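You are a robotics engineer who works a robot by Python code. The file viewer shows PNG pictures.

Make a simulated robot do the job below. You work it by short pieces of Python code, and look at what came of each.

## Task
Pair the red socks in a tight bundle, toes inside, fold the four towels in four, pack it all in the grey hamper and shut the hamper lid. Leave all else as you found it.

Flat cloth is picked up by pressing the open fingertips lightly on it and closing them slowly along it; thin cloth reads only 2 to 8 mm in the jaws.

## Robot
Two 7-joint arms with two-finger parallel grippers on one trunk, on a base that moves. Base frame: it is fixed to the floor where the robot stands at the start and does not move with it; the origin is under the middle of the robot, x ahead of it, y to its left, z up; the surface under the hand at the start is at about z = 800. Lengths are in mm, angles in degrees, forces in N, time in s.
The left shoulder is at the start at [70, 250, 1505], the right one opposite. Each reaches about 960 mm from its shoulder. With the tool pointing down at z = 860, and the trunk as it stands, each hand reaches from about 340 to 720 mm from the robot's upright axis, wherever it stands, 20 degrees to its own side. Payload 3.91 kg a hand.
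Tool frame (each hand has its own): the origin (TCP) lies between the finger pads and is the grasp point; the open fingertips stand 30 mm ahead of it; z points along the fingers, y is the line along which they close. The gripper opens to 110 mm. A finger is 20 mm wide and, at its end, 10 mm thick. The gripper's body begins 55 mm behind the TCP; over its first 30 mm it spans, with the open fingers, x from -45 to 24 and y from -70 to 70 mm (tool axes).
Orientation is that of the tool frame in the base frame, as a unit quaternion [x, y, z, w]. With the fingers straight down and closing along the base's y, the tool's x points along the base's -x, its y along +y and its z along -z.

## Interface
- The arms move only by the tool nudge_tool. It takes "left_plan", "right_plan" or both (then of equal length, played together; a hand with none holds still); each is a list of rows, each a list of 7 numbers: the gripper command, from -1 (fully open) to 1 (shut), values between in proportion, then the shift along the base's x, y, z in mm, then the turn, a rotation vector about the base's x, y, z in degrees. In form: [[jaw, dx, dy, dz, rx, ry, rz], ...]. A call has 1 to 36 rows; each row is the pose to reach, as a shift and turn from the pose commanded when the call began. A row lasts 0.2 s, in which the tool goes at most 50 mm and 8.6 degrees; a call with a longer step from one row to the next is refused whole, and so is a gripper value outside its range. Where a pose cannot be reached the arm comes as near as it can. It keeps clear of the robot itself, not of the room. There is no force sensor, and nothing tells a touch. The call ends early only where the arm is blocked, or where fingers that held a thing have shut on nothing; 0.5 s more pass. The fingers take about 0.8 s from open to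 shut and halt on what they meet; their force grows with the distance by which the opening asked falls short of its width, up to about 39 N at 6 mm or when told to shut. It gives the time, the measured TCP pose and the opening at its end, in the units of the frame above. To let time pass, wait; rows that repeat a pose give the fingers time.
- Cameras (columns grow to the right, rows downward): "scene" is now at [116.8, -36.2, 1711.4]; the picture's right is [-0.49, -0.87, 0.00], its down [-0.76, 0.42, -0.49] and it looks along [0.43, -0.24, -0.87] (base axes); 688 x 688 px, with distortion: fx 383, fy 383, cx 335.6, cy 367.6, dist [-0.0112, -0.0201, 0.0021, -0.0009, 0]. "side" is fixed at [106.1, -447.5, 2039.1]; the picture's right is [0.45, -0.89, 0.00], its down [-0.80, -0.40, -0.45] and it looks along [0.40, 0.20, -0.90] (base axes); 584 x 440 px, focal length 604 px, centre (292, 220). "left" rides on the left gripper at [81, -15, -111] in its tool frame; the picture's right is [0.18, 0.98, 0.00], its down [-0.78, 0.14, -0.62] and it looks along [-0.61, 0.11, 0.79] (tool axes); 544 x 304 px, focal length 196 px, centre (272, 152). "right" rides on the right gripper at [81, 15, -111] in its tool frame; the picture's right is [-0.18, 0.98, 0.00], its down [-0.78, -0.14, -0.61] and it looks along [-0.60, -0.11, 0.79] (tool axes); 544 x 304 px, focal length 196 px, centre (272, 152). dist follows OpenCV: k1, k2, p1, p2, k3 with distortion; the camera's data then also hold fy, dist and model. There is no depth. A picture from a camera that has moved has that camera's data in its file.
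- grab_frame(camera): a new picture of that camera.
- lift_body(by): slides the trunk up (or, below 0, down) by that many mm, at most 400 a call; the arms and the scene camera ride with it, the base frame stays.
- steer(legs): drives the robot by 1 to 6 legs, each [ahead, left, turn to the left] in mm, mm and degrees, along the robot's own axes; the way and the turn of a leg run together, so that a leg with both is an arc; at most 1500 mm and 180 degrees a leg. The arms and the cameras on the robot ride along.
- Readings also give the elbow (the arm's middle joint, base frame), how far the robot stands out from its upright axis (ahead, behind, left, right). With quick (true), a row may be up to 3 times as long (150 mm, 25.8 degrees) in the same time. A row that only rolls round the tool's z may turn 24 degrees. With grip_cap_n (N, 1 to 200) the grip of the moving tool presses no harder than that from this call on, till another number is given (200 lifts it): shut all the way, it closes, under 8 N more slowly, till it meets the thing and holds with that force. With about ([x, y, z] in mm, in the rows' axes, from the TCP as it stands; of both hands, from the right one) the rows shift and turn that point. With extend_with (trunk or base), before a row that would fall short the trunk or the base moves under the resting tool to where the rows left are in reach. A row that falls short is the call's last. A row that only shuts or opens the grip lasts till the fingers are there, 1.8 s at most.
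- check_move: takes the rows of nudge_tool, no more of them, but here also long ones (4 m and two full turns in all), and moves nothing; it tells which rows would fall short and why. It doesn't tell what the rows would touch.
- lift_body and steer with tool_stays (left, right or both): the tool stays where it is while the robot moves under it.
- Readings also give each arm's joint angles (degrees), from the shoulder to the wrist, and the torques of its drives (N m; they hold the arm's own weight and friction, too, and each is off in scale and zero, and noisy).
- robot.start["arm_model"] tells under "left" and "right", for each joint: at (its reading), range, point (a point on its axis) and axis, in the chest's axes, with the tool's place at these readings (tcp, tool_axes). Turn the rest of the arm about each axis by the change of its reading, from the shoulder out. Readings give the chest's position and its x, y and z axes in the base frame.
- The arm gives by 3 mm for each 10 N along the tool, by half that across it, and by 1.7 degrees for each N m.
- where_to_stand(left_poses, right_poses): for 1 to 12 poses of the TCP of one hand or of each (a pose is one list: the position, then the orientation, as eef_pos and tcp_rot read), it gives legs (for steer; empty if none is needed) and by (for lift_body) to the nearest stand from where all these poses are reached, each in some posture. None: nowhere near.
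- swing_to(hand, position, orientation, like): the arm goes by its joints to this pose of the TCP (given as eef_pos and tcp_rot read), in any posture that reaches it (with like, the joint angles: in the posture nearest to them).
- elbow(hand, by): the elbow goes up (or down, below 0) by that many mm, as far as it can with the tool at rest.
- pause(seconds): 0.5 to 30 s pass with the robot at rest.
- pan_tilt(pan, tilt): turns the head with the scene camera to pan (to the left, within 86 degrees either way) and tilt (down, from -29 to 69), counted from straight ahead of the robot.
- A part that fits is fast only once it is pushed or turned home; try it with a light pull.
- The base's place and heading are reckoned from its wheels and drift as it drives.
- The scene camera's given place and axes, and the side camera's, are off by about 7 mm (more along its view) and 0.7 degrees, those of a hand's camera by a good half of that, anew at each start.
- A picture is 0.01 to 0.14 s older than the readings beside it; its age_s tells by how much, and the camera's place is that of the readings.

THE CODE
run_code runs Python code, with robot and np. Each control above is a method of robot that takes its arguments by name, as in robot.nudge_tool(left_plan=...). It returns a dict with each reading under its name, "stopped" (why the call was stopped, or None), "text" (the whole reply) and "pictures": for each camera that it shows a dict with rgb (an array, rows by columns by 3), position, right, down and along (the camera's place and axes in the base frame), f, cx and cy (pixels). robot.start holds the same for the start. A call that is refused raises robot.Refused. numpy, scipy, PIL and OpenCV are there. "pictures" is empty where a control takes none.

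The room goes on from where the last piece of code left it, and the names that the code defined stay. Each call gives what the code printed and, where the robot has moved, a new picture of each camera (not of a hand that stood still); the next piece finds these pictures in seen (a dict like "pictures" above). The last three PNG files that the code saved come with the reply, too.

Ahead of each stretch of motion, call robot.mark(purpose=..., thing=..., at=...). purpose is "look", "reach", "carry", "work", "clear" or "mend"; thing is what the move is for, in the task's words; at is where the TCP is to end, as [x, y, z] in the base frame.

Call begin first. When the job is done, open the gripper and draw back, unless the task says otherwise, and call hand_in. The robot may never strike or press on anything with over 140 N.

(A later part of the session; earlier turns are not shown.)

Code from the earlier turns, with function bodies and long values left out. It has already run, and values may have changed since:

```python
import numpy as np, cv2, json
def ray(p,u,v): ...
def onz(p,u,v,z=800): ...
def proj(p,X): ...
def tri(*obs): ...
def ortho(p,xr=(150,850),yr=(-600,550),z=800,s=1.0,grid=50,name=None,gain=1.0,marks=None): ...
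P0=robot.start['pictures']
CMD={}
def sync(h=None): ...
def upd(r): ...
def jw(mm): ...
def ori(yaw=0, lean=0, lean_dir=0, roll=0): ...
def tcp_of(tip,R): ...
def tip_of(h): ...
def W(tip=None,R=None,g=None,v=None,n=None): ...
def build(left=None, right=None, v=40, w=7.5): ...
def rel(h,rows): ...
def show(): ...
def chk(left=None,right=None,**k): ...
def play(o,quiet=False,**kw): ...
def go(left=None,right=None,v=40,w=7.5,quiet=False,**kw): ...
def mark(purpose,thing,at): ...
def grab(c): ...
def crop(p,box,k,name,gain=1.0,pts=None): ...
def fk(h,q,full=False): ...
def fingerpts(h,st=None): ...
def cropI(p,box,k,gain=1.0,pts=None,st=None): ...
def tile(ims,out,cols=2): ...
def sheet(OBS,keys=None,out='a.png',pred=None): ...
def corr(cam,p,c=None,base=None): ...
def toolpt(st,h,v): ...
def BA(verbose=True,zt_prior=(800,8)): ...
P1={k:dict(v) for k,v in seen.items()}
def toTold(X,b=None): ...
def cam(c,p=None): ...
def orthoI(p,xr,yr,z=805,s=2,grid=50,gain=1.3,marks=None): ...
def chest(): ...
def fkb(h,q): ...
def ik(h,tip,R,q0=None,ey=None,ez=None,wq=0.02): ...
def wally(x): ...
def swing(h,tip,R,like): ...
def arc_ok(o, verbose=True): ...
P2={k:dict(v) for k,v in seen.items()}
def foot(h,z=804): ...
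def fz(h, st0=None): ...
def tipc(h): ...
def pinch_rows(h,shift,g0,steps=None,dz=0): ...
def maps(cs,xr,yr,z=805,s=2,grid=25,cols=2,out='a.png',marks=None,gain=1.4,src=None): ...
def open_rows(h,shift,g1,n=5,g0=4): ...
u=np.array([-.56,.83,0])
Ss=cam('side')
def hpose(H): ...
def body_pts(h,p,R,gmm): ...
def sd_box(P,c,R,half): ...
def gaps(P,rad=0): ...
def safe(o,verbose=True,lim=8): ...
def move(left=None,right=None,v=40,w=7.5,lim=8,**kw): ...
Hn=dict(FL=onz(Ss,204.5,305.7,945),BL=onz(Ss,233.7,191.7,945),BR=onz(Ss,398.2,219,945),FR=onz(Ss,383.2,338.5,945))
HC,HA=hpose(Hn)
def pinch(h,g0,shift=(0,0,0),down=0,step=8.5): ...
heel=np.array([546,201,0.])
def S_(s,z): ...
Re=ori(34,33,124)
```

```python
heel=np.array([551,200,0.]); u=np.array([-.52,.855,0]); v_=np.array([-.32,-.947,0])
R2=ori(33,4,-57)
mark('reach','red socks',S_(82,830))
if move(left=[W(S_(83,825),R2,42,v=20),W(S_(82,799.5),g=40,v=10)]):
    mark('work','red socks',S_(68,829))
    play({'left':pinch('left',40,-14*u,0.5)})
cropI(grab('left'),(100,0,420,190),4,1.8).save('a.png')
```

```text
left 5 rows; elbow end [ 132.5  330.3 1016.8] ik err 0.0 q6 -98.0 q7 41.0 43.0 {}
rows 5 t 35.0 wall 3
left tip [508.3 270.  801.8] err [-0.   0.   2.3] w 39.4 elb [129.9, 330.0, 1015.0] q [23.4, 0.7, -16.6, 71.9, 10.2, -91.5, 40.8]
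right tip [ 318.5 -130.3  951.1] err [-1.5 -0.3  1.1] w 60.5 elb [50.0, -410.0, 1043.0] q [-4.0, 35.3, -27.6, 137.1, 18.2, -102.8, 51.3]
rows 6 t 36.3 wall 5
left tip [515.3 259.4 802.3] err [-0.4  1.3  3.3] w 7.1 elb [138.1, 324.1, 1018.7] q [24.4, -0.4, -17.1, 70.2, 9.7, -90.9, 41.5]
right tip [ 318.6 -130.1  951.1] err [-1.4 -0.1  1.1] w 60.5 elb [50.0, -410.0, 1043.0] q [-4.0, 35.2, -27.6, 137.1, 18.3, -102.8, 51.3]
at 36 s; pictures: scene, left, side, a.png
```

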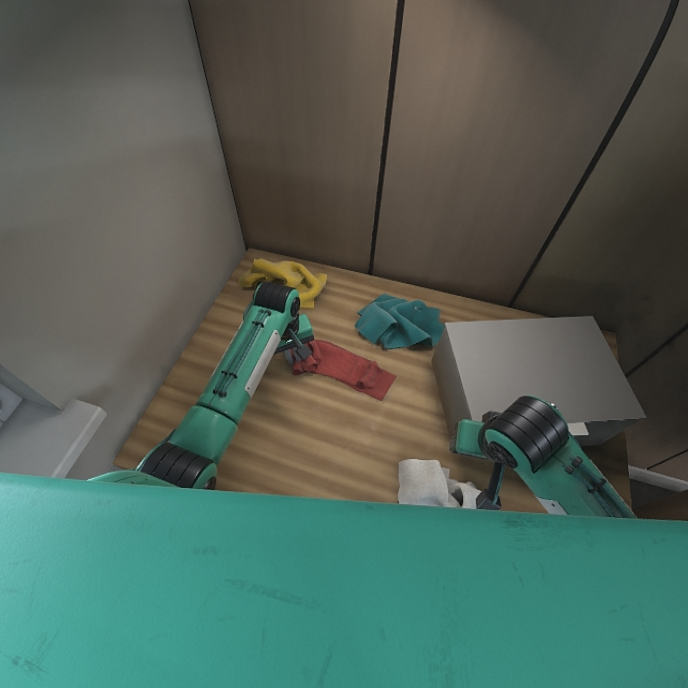

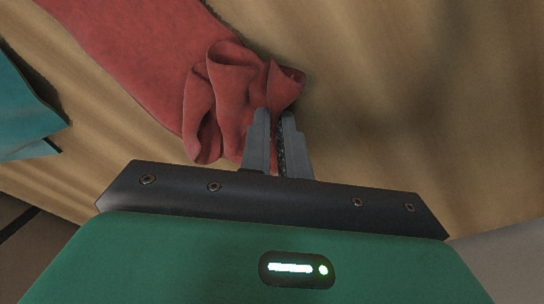

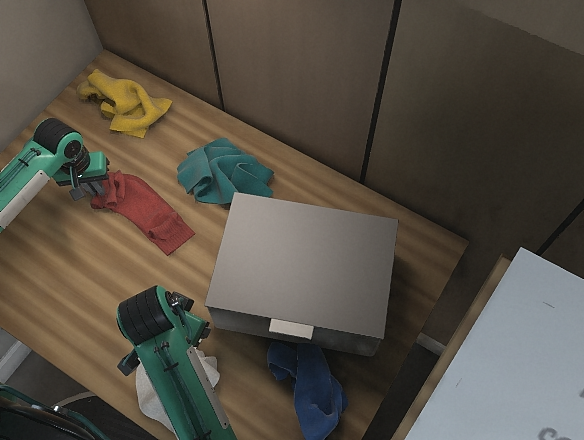

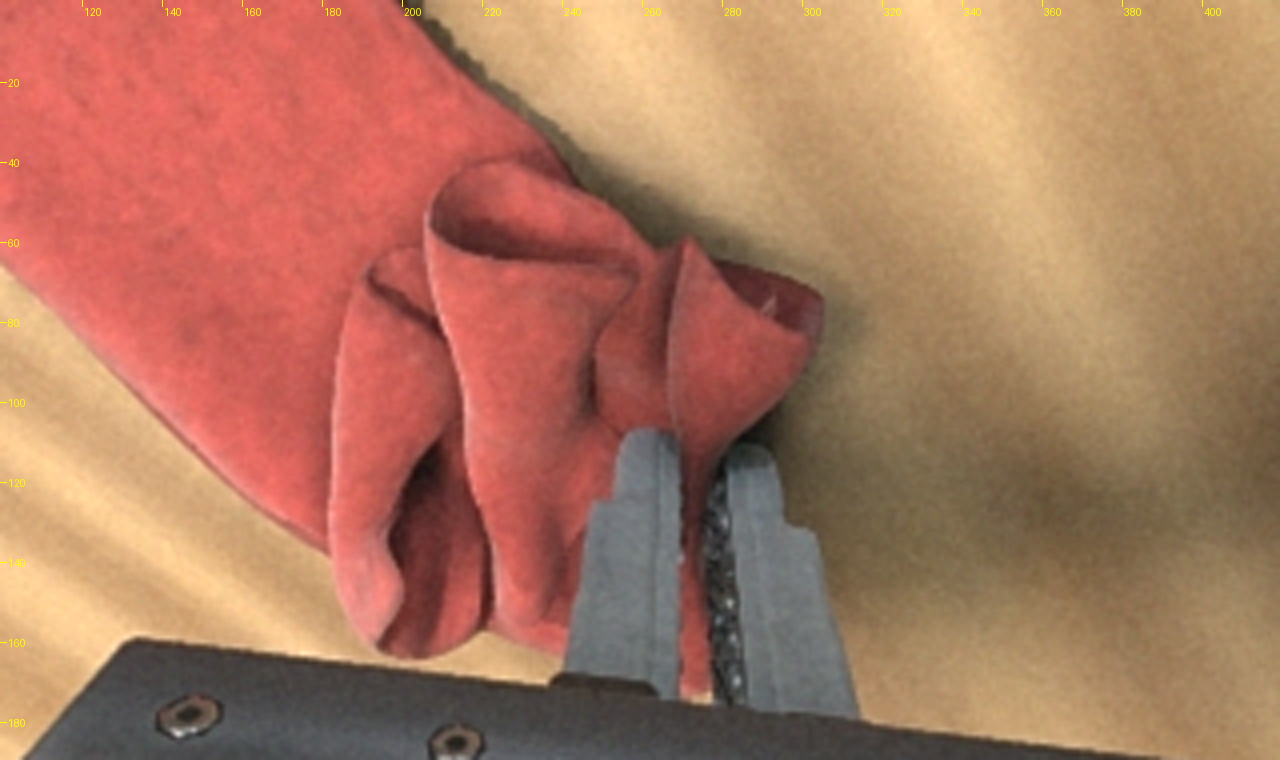

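```python
def T_(s,z): return heel+s*v_+[0,0,z]
Re=ori(-19,30,71)
mark('work','red socks',tcp_of(T_(66,820),Re))
move(left=[W(S_(60,830),ori(28,2,118),v=18),W([540,224,857],ori(14,9,104),v=18),W([545,186,862],ori(-2,17,88),v=18),W(T_(48,844),ori(-14,25,76),v=18),W(T_(66,820),Re,v=15)])
cropI(grab('left'),(100,0,420,190),4,1.8).save('a.png')
```

```text
left 11 rows; elbow end [ 202.6  255.5 1065.9] ik err 0.0 q6 -101.0 q7 20.0 41.0 {}
rows 11 t 39.0 wall 10
left tip [529.2 137.1 820.2] err [-0.6 -0.4  0.2] w 6.8 elb [199.9, 257.9, 1061.9] q [35.1, -9.6, -51.3, 54.9, -6.9, -95.5, 19.6]
right tip [ 318.8 -130.5  951. ] err [-1.2 -0.5  1. ] w 60.5 elb [50.0, -409.9, 1042.0] q [-4.0, 35.2, -27.6, 137.2, 18.2, -102.9, 51.3]
at 39 s; pictures: scene, left, side, a.png
```

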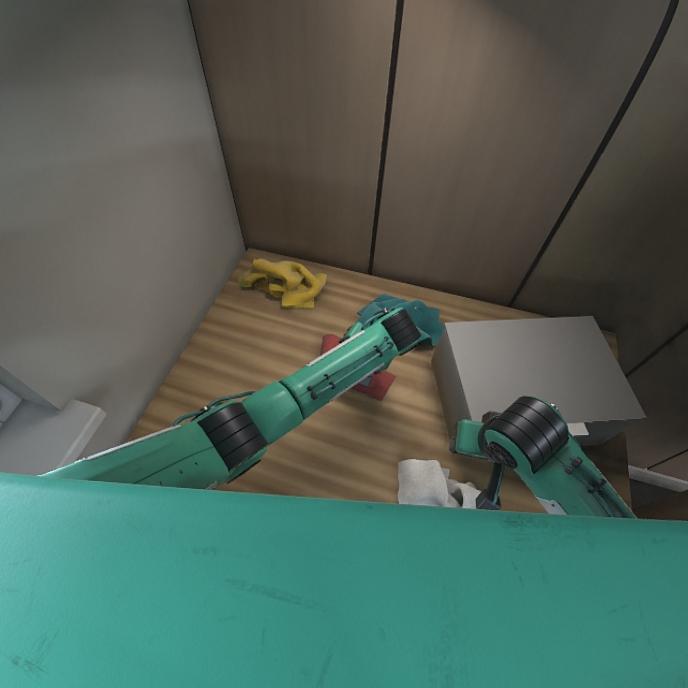

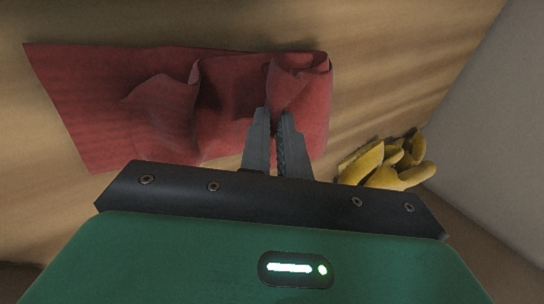

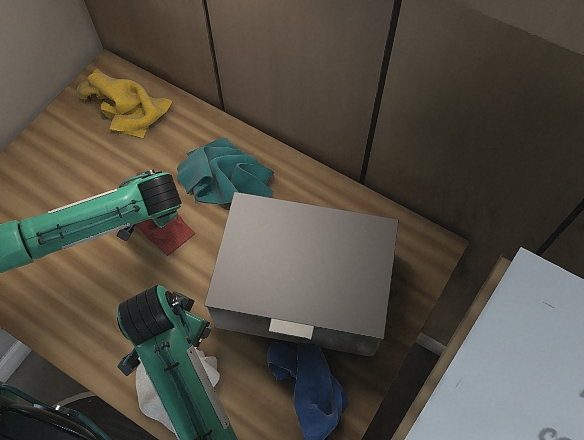

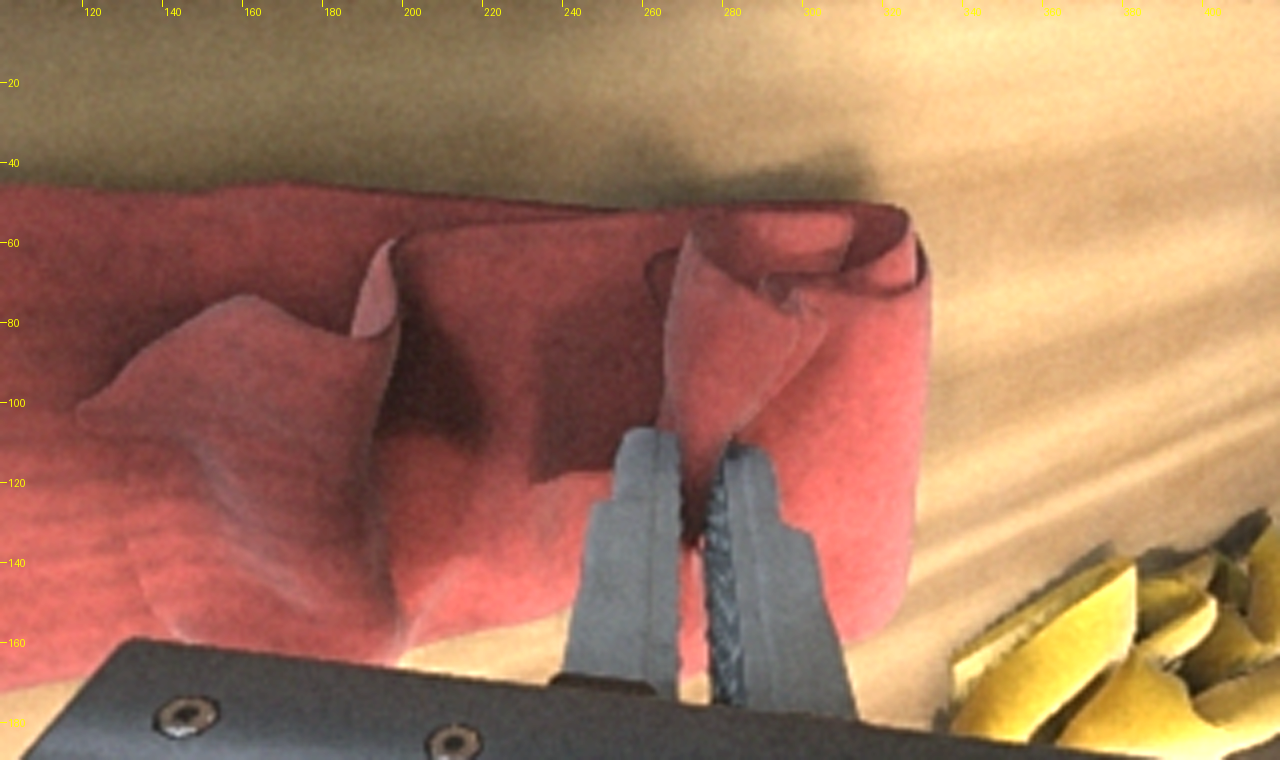

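```python
mark('clear','red socks',T_(25,895))
move(left=[W(T_(68,821),Re,22,n=1.5),W(T_(84,850),ori(-19,24,71),24,v=16),W(T_(60,876),ori(-19,10,71),40,v=25),W(T_(25,866),ori(-19,0),60,v=25)])
maps(['scene','left','side'],(430,630),(0,240),812,3,marks=foot('left'))
cropI(grab('left'),(100,0,420,190),4,1.8).save('b.png')
```

```text
left 7 rows; elbow end [ 199.7  312.8 1058.4] ik err 0.0 q6 -100.0 q7 4.0 20.0 {}
rows 7 t 41.1 wall 8
left tip [542.6 176.1 866.7] err [-0.5 -0.2  0.7] w 59.8 elb [197.1, 318.1, 1057.0] q [34.7, -1.7, -33.0, 67.5, 17.0, -97.6, 4.5]
right tip [ 318.8 -130.6  951. ] err [-1.2 -0.6  1. ] w 60.5 elb [49.1, -411.0, 1042.9] q [-4.1, 35.3, -27.6, 137.1, 18.2, -102.7, 51.3]
at 41 s; pictures: scene, left, side, a.png, b.png
```

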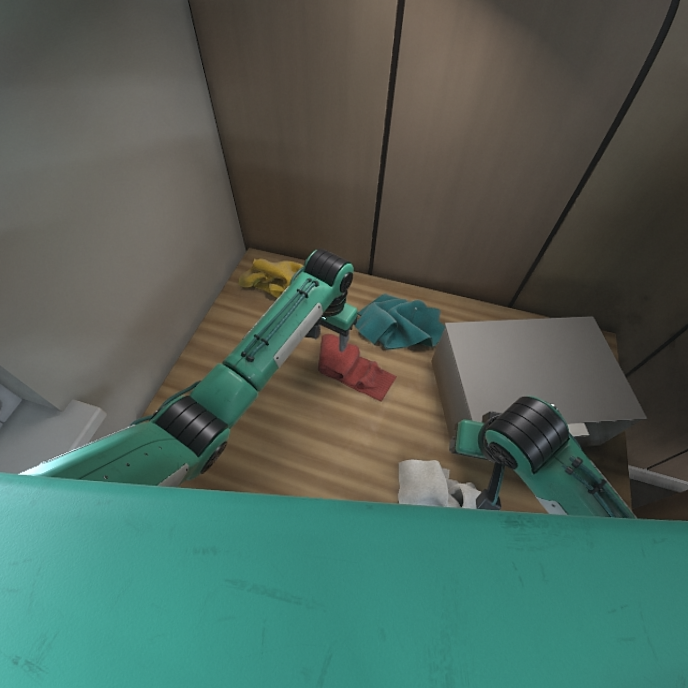

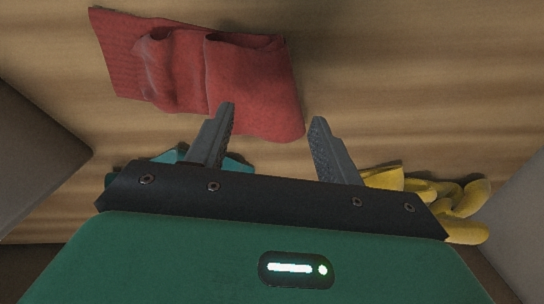

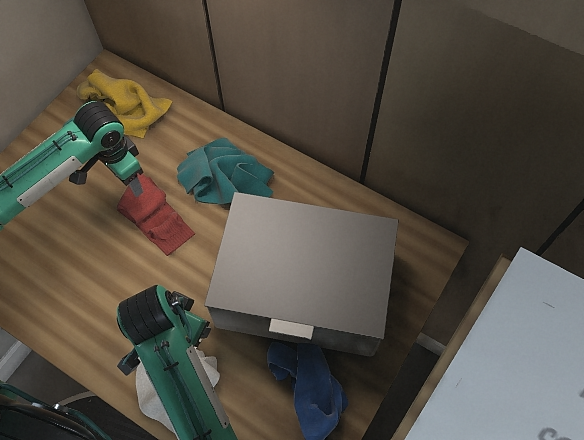

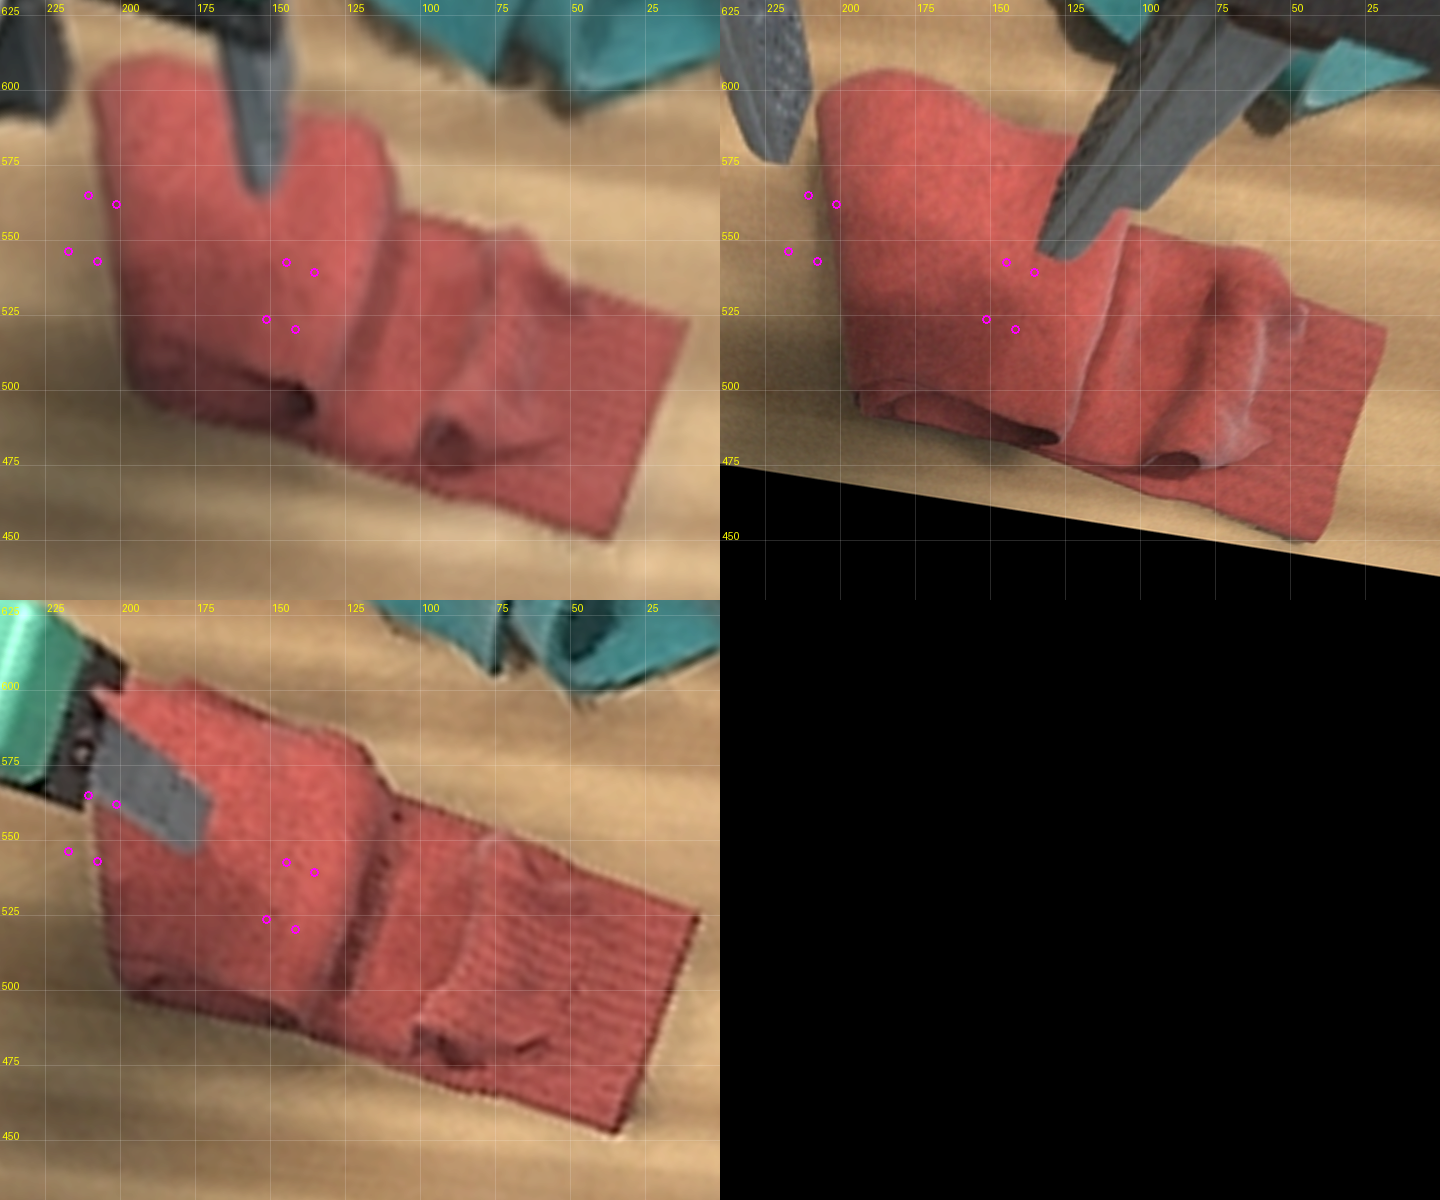

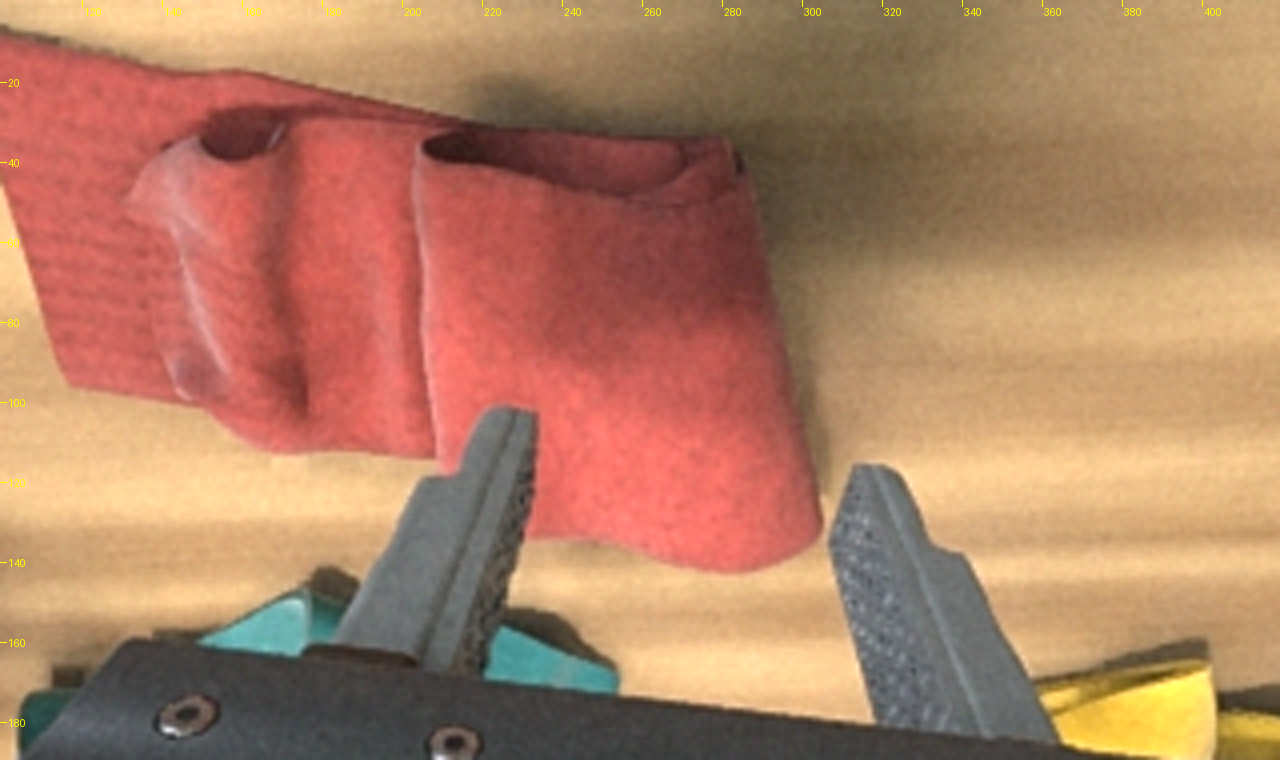

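```python
R3=ori(-15,15,-105)
mark('reach','red socks',tcp_of(T_(13,804),R3))
if move(left=[W(T_(12,838),R3,50,v=20),W(T_(13,803.5),g=48,v=10)]):
    mark('work','red socks',tcp_of(T_(27,804),R3))
    play({'left':pinch('left',48,14*v_+[0,0,0.5],0)})
cropI(grab('left'),(100,0,420,190),4,1.8).save('a.png')
```

```text
left 6 rows; elbow end [ 201.6  318.3 1060.2] ik err 0.0 q6 -95.0 q7 -3.0 2.0 {}
rows 6 t 42.5 wall 3
left tip [546.2 187.8 804.2] err [-0.5  0.2  0.7] w 47.7 elb [197.9, 319.8, 1056.9] q [34.7, -1.7, -24.2, 54.2, 27.4, -87.7, -3.3]
right tip [ 318.9 -130.5  951. ] err [-1.1 -0.5  1. ] w 60.5 elb [49.1, -411.0, 1042.9] q [-4.1, 35.3, -27.6, 137.1, 18.2, -102.7, 51.3]
rows 6 t 43.8 wall 6
left tip [543.1 174.4 806.7] err [ 0.7 -0.   2.7] w 7.8 elb [196.0, 313.9, 1054.9] q [34.1, -2.6, -24.8, 55.3, 26.6, -87.9, -2.1]
right tip [ 318.8 -130.4  951. ] err [-1.2 -0.4  1. ] w 60.5 elb [50.0, -410.0, 1043.0] q [-4.1, 35.3, -27.6, 137.1, 18.2, -102.7, 51.3]
at 44 s; pictures: scene, left, side, a.png
```

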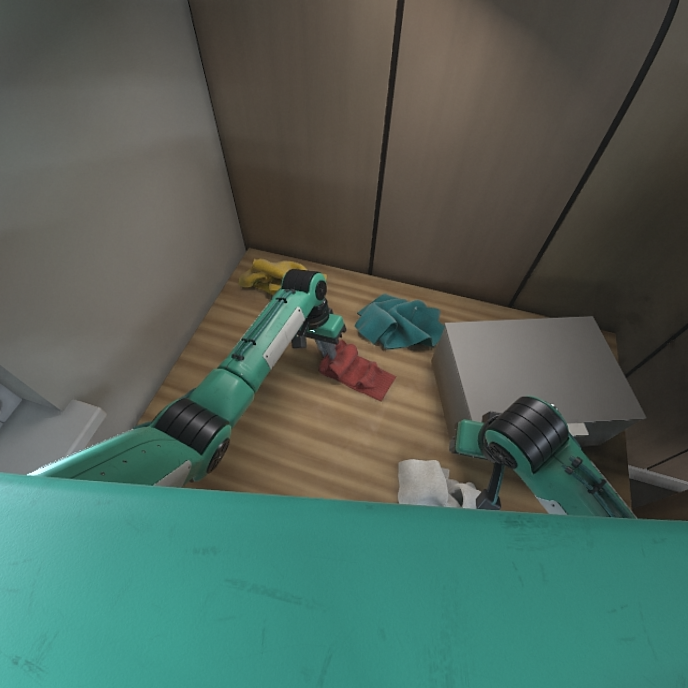

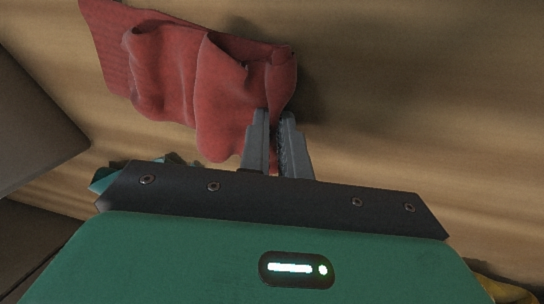

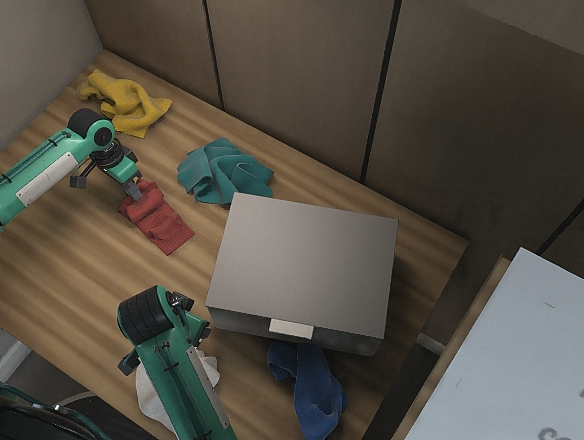

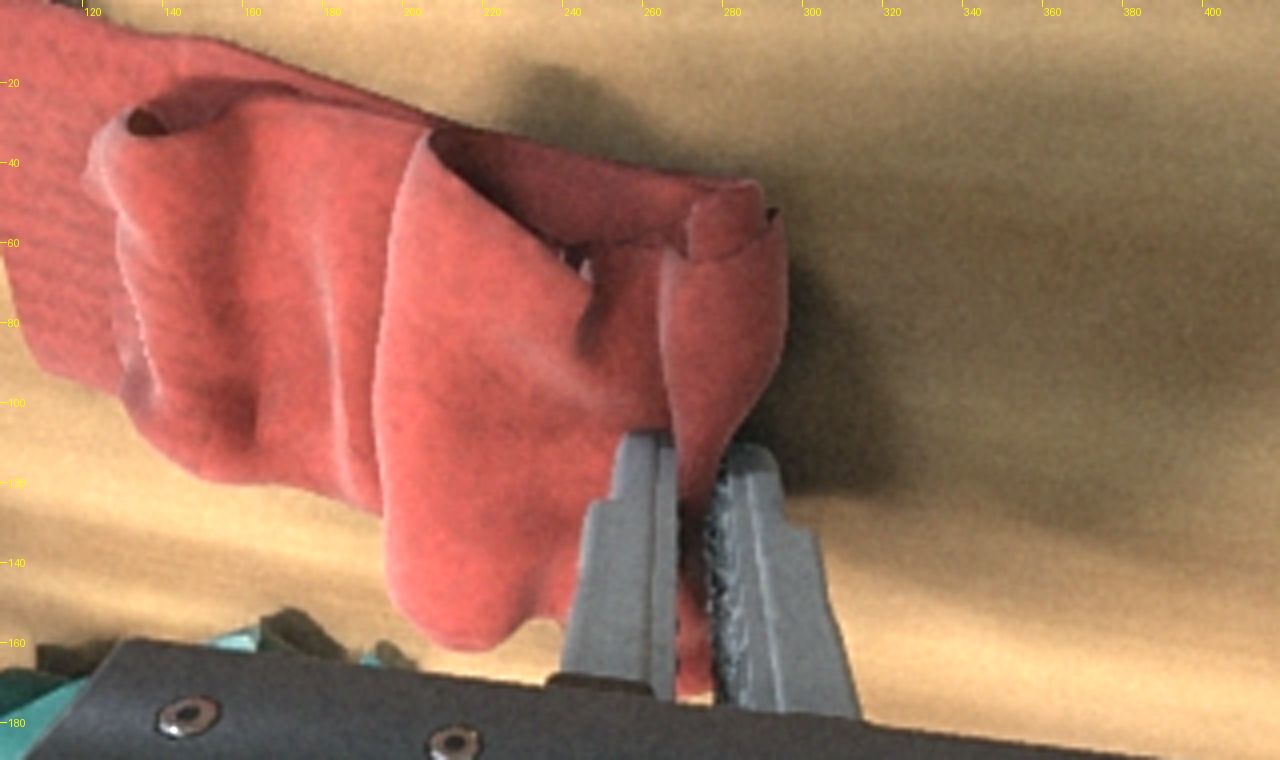

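```python
nr=np.array([-.947,.32,0])
Re=ori(-19,30,71)
mark('work','red socks',tcp_of(T_(153,824)+5*nr,Re))
move(left=[W(T_(38,835),ori(-16,4,-105),v=16),W(T_(70,860)+2*nr,ori(-17,8,73),v=16),W(T_(110,863)+4*nr,ori(-18,18,72),v=16),W(T_(140,845)+5*nr,ori(-19,26,71),v=16),W(T_(153,824)+5*nr,Re,v=14)])
cropI(grab('left'),(100,0,420,190),4,1.8).save('a.png')
```

```text
left 12 rows; elbow end [ 194.7  203.1 1072.9] ik err 0.0 q6 -101.0 q7 1.0 25.0 {'hand-hamper': (4, 11), 'arm-hamper': (30, 11)}
hands gap 36
NOT SAFE
at 44 s; pictures: a.png
```

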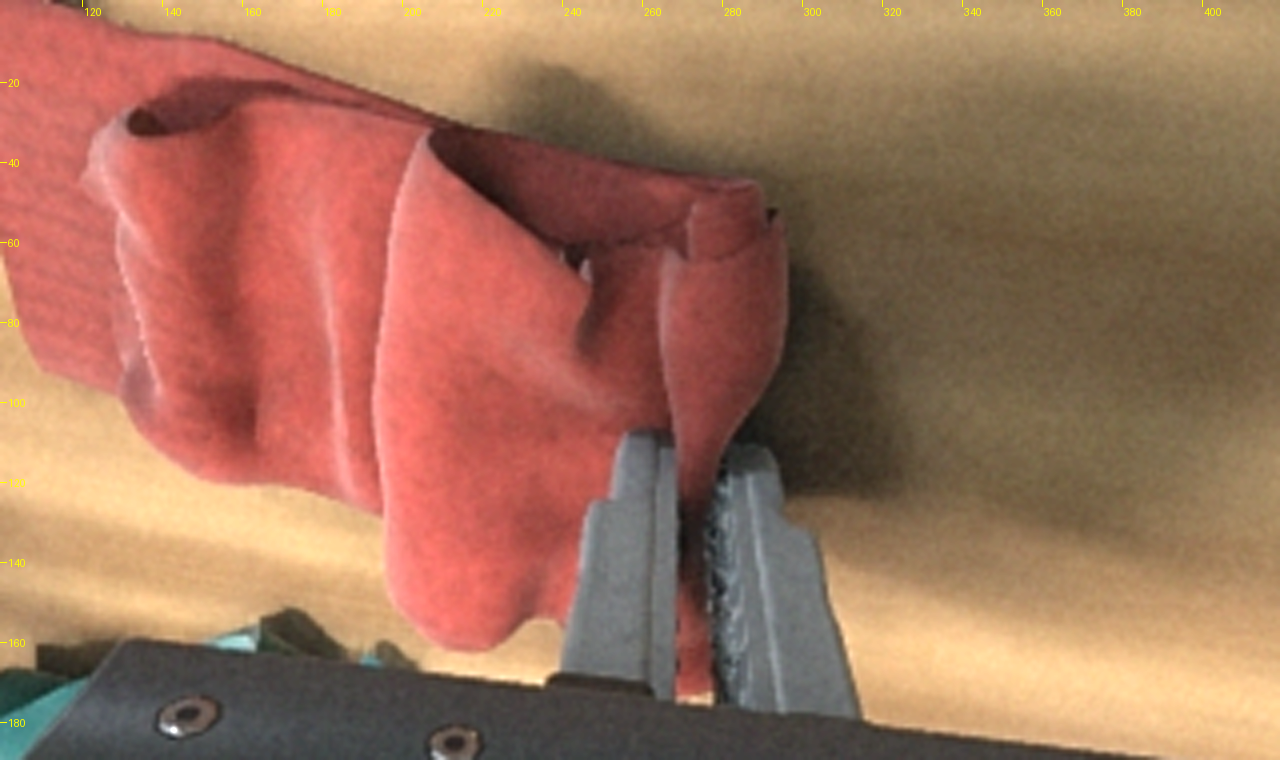

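```python
Re=ori(-19,17,71)
mark('work','red socks',tcp_of(T_(153,823)+5*nr,Re))
move(left=[W(T_(38,835),ori(-16,7,-105),v=16),W(T_(70,860)+2*nr,ori(-17,3,73),v=16),W(T_(110,863)+4*nr,ori(-18,10,72),v=16),W(T_(140,845)+5*nr,ori(-19,15,71),v=16),W(T_(153,823)+5*nr,Re,v=14)])
cropI(grab('left'),(100,0,420,190),4,1.8).save('a.png')
```

```text
left 12 rows; elbow end [ 187.6  226.4 1060.5] ik err 0.0 q6 -99.0 q7 0.0 20.0 {'hand-hamper': (22, 11)}
rows 12 t 46.6 wall 13
left tip [497.1  56.8 823.8] err [-0.2 -0.   0.8] w 7.4 elb [194.1, 237.9, 1061.0] q [34.0, -12.3, -51.8, 58.1, 3.3, -95.6, 22.4]
right tip [ 319.  -130.2  951.2] err [-1.  -0.2  1.2] w 60.5 elb [50.0, -410.0, 1043.0] q [-4.0, 35.2, -27.7, 137.1, 18.1, -102.8, 51.3]
at 47 s; pictures: scene, left, side, a.png
```

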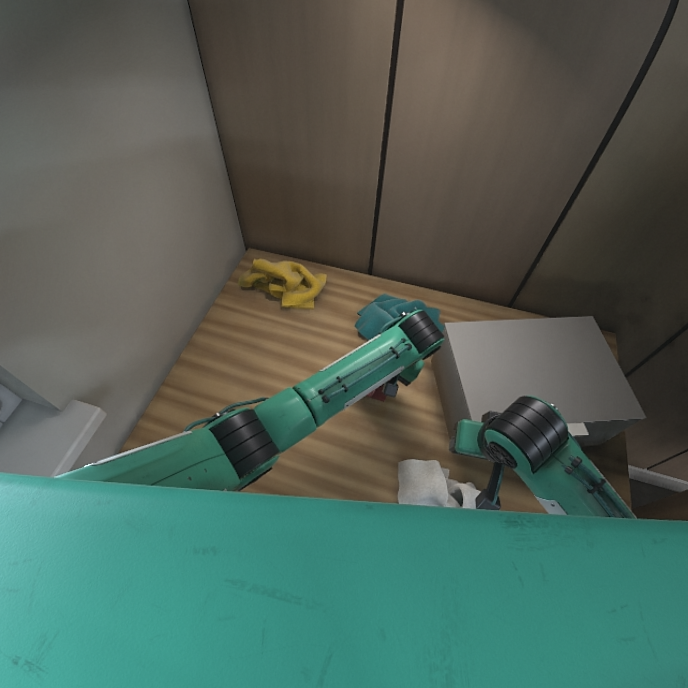

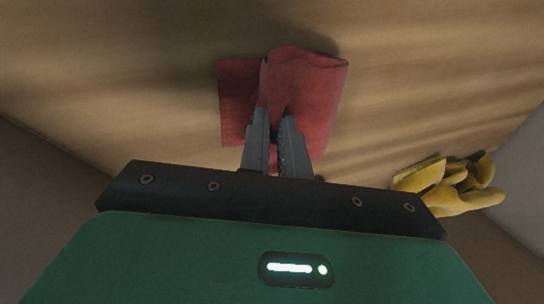

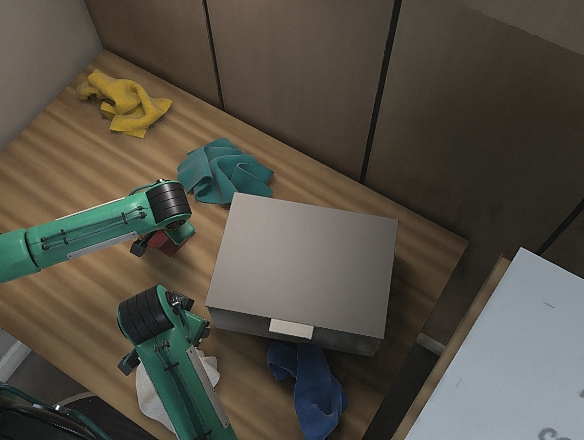

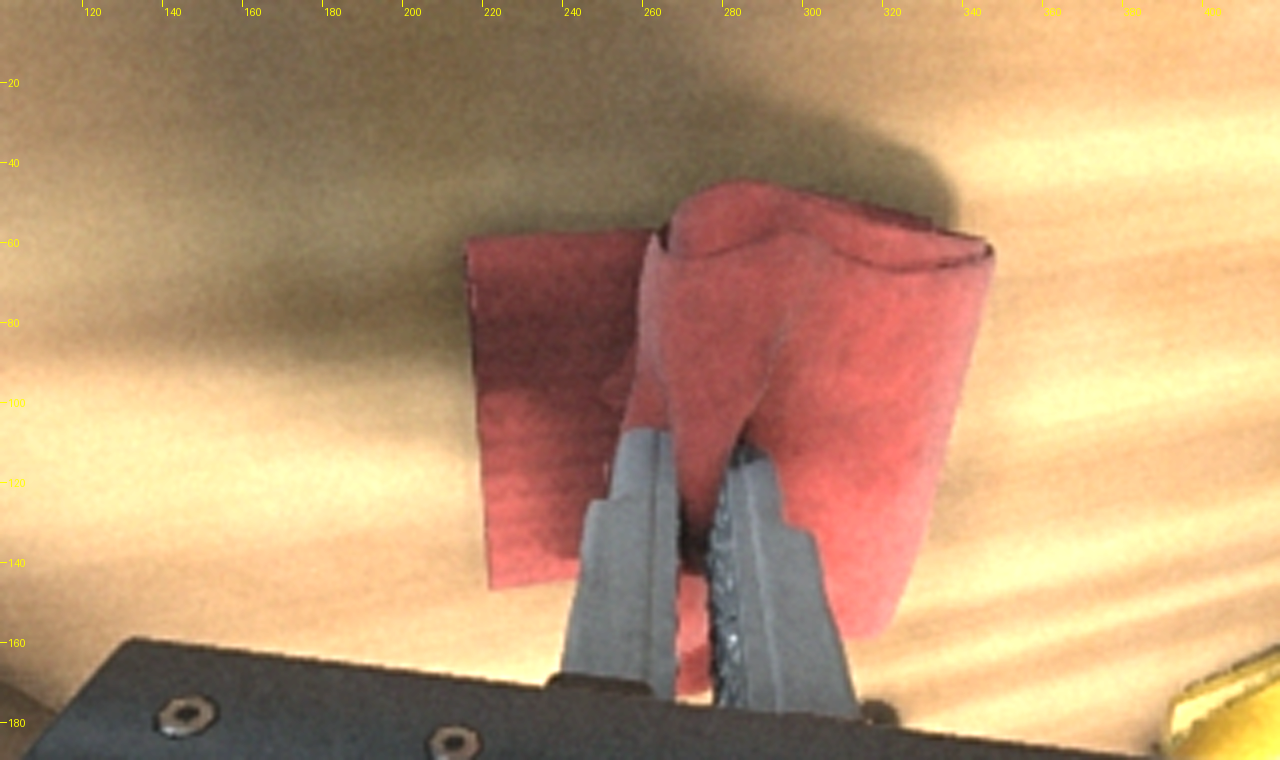

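```python
mark('clear','red socks',[520,150,940])
move(left=[W(T_(160,823)+5*nr,n=1),W(T_(162,824)+5*nr,Re,24,n=1.5),W(T_(168,858)+5*nr,ori(-19,11,71),26,v=16),W([505,85,900],ori(-12,0),40,v=30),W([525,190,915],ori(0,5,-90),50)])
maps(['scene','left','side'],(420,600),(-20,180),815,3.5)
```

```text
left 10 rows; elbow end [ 184.7  328.1 1048.4] ik err 0.0 q6 -105.0 q7 20.0 23.0 {'hand-hamper': (16, 2)}
rows 10 t 49.5 wall 10
left tip [524.1 189.9 915.4] err [-0.9 -0.1  0.4] w 50.2 elb [181.9, 327.1, 1045.0] q [32.0, -0.2, -26.9, 78.6, 19.3, -105.3, 21.0]
right tip [ 318.6 -131.   951.2] err [-1.4 -1.   1.2] w 60.5 elb [49.9, -410.9, 1043.0] q [-4.1, 35.3, -27.6, 137.1, 18.2, -102.7, 51.3]
at 50 s; pictures: scene, left, side, a.png
```

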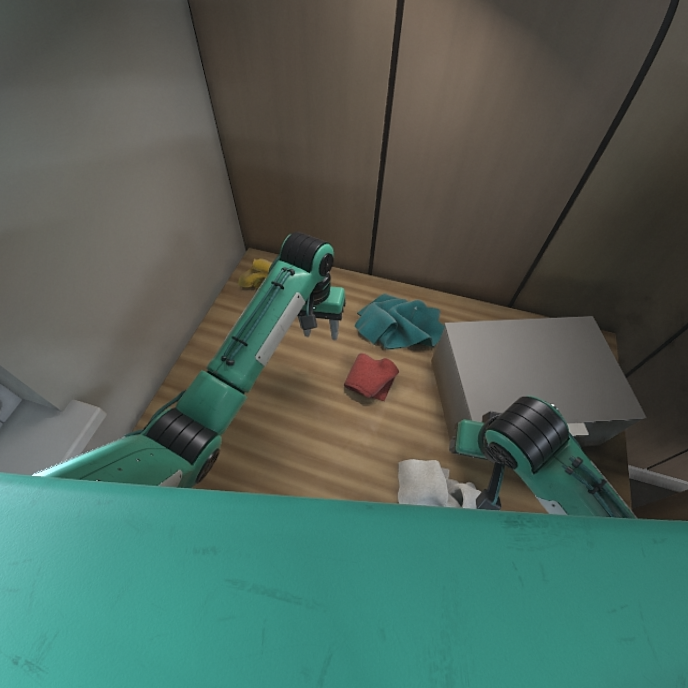

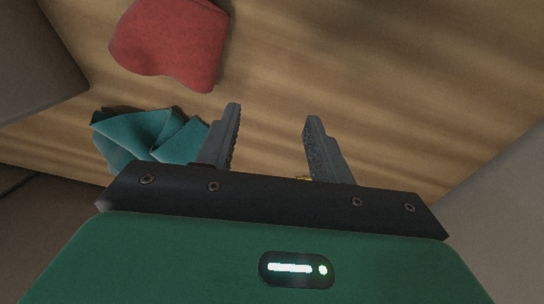

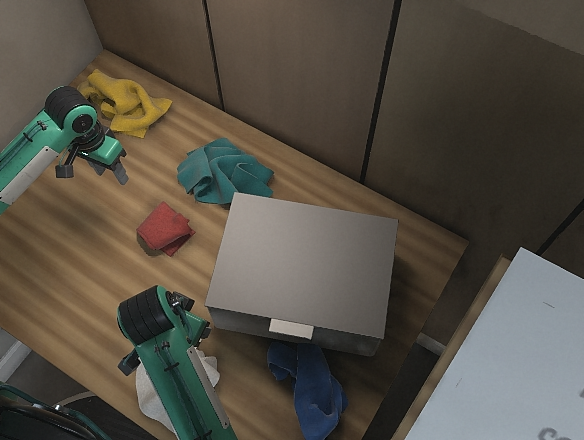

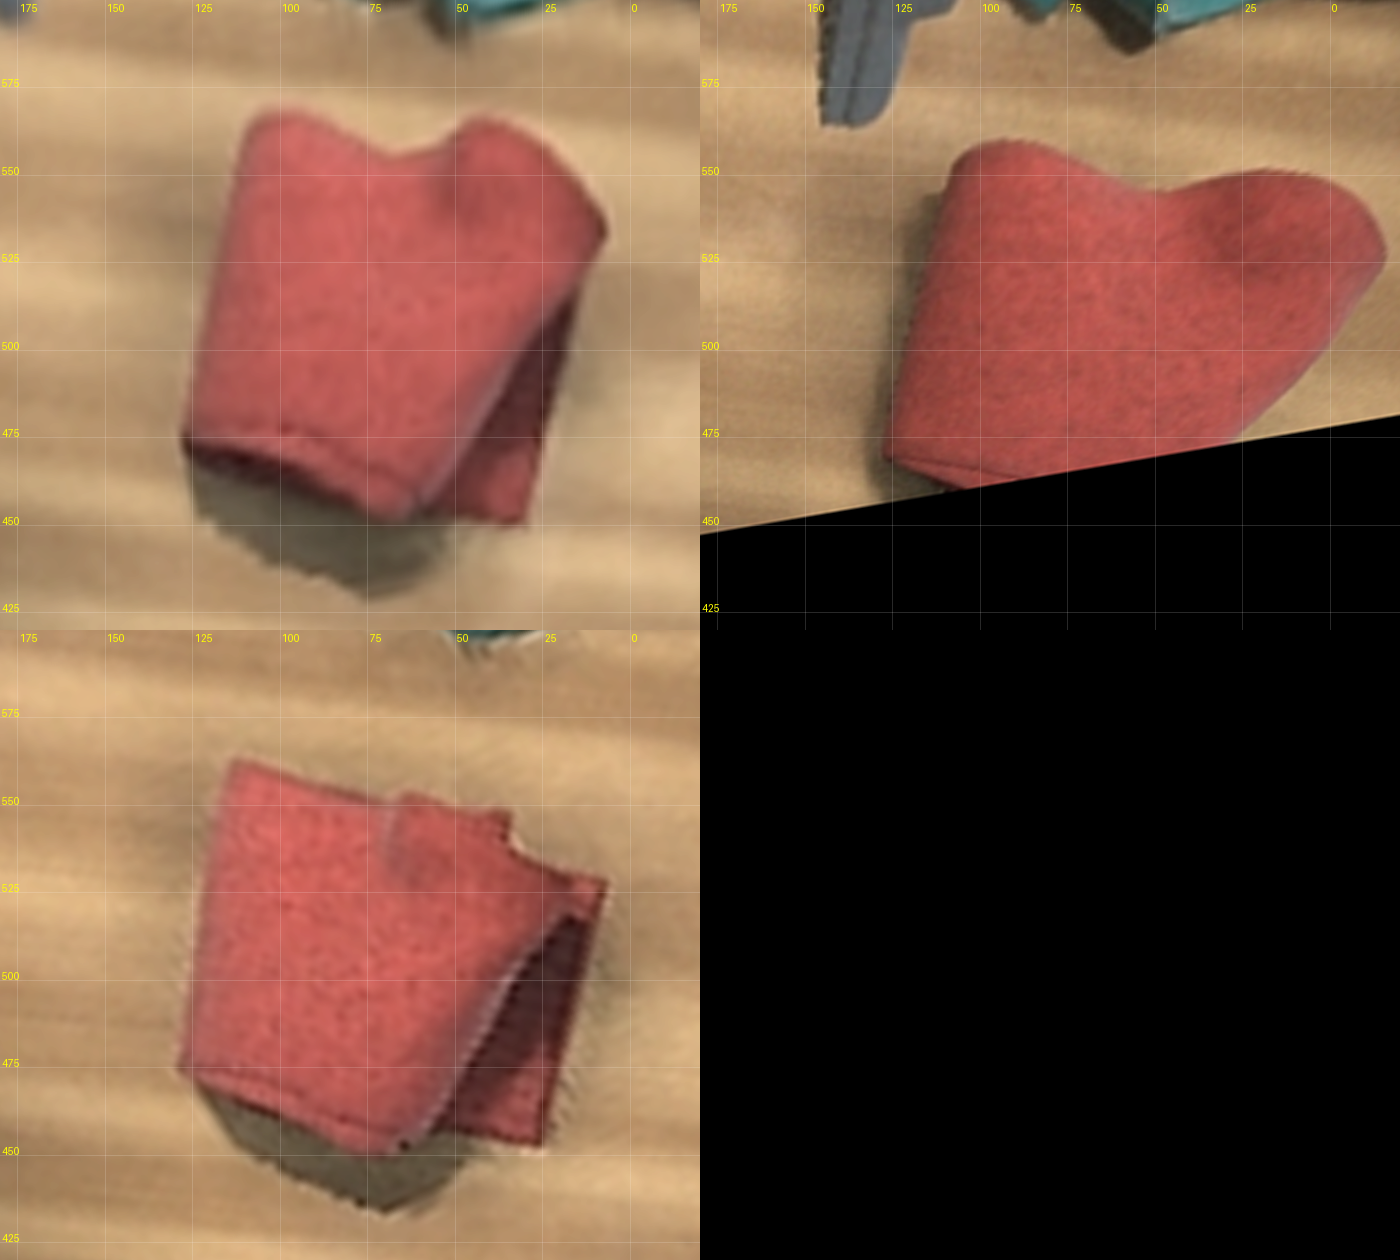

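```python
tile([cropI(P2['side'],(125,310,235,440),6,1.3),cropI(P2['side'],(255,330,365,440),6,2.0),cropI(P2['side'],(170,128,285,215),6,1.6),cropI(P2['side'],(70,60,185,147),6,1.3)],'a.png')
tile([cropI(P2['right'],(0,70,230,260),4,1.4),cropI(P1['right'],(70,0,300,190),4,2.0),cropI(P1['right'],(310,0,500,100),4,1.2),cropI(grab('right'),(0,20,230,160),4,2.0)],'b.png')
tile([cropI(P0['left'],(240,10,370,120),6,2.0),cropI(P0['left'],(360,70,480,150),6,1.4),cropI(P1['left'],(145,50,295,160),5,2.0),cropI(P2['scene'],(345,285,450,355),7,1.8)],'c.png')
```

```text
at 50 s; pictures: a.png, b.png, c.png
```

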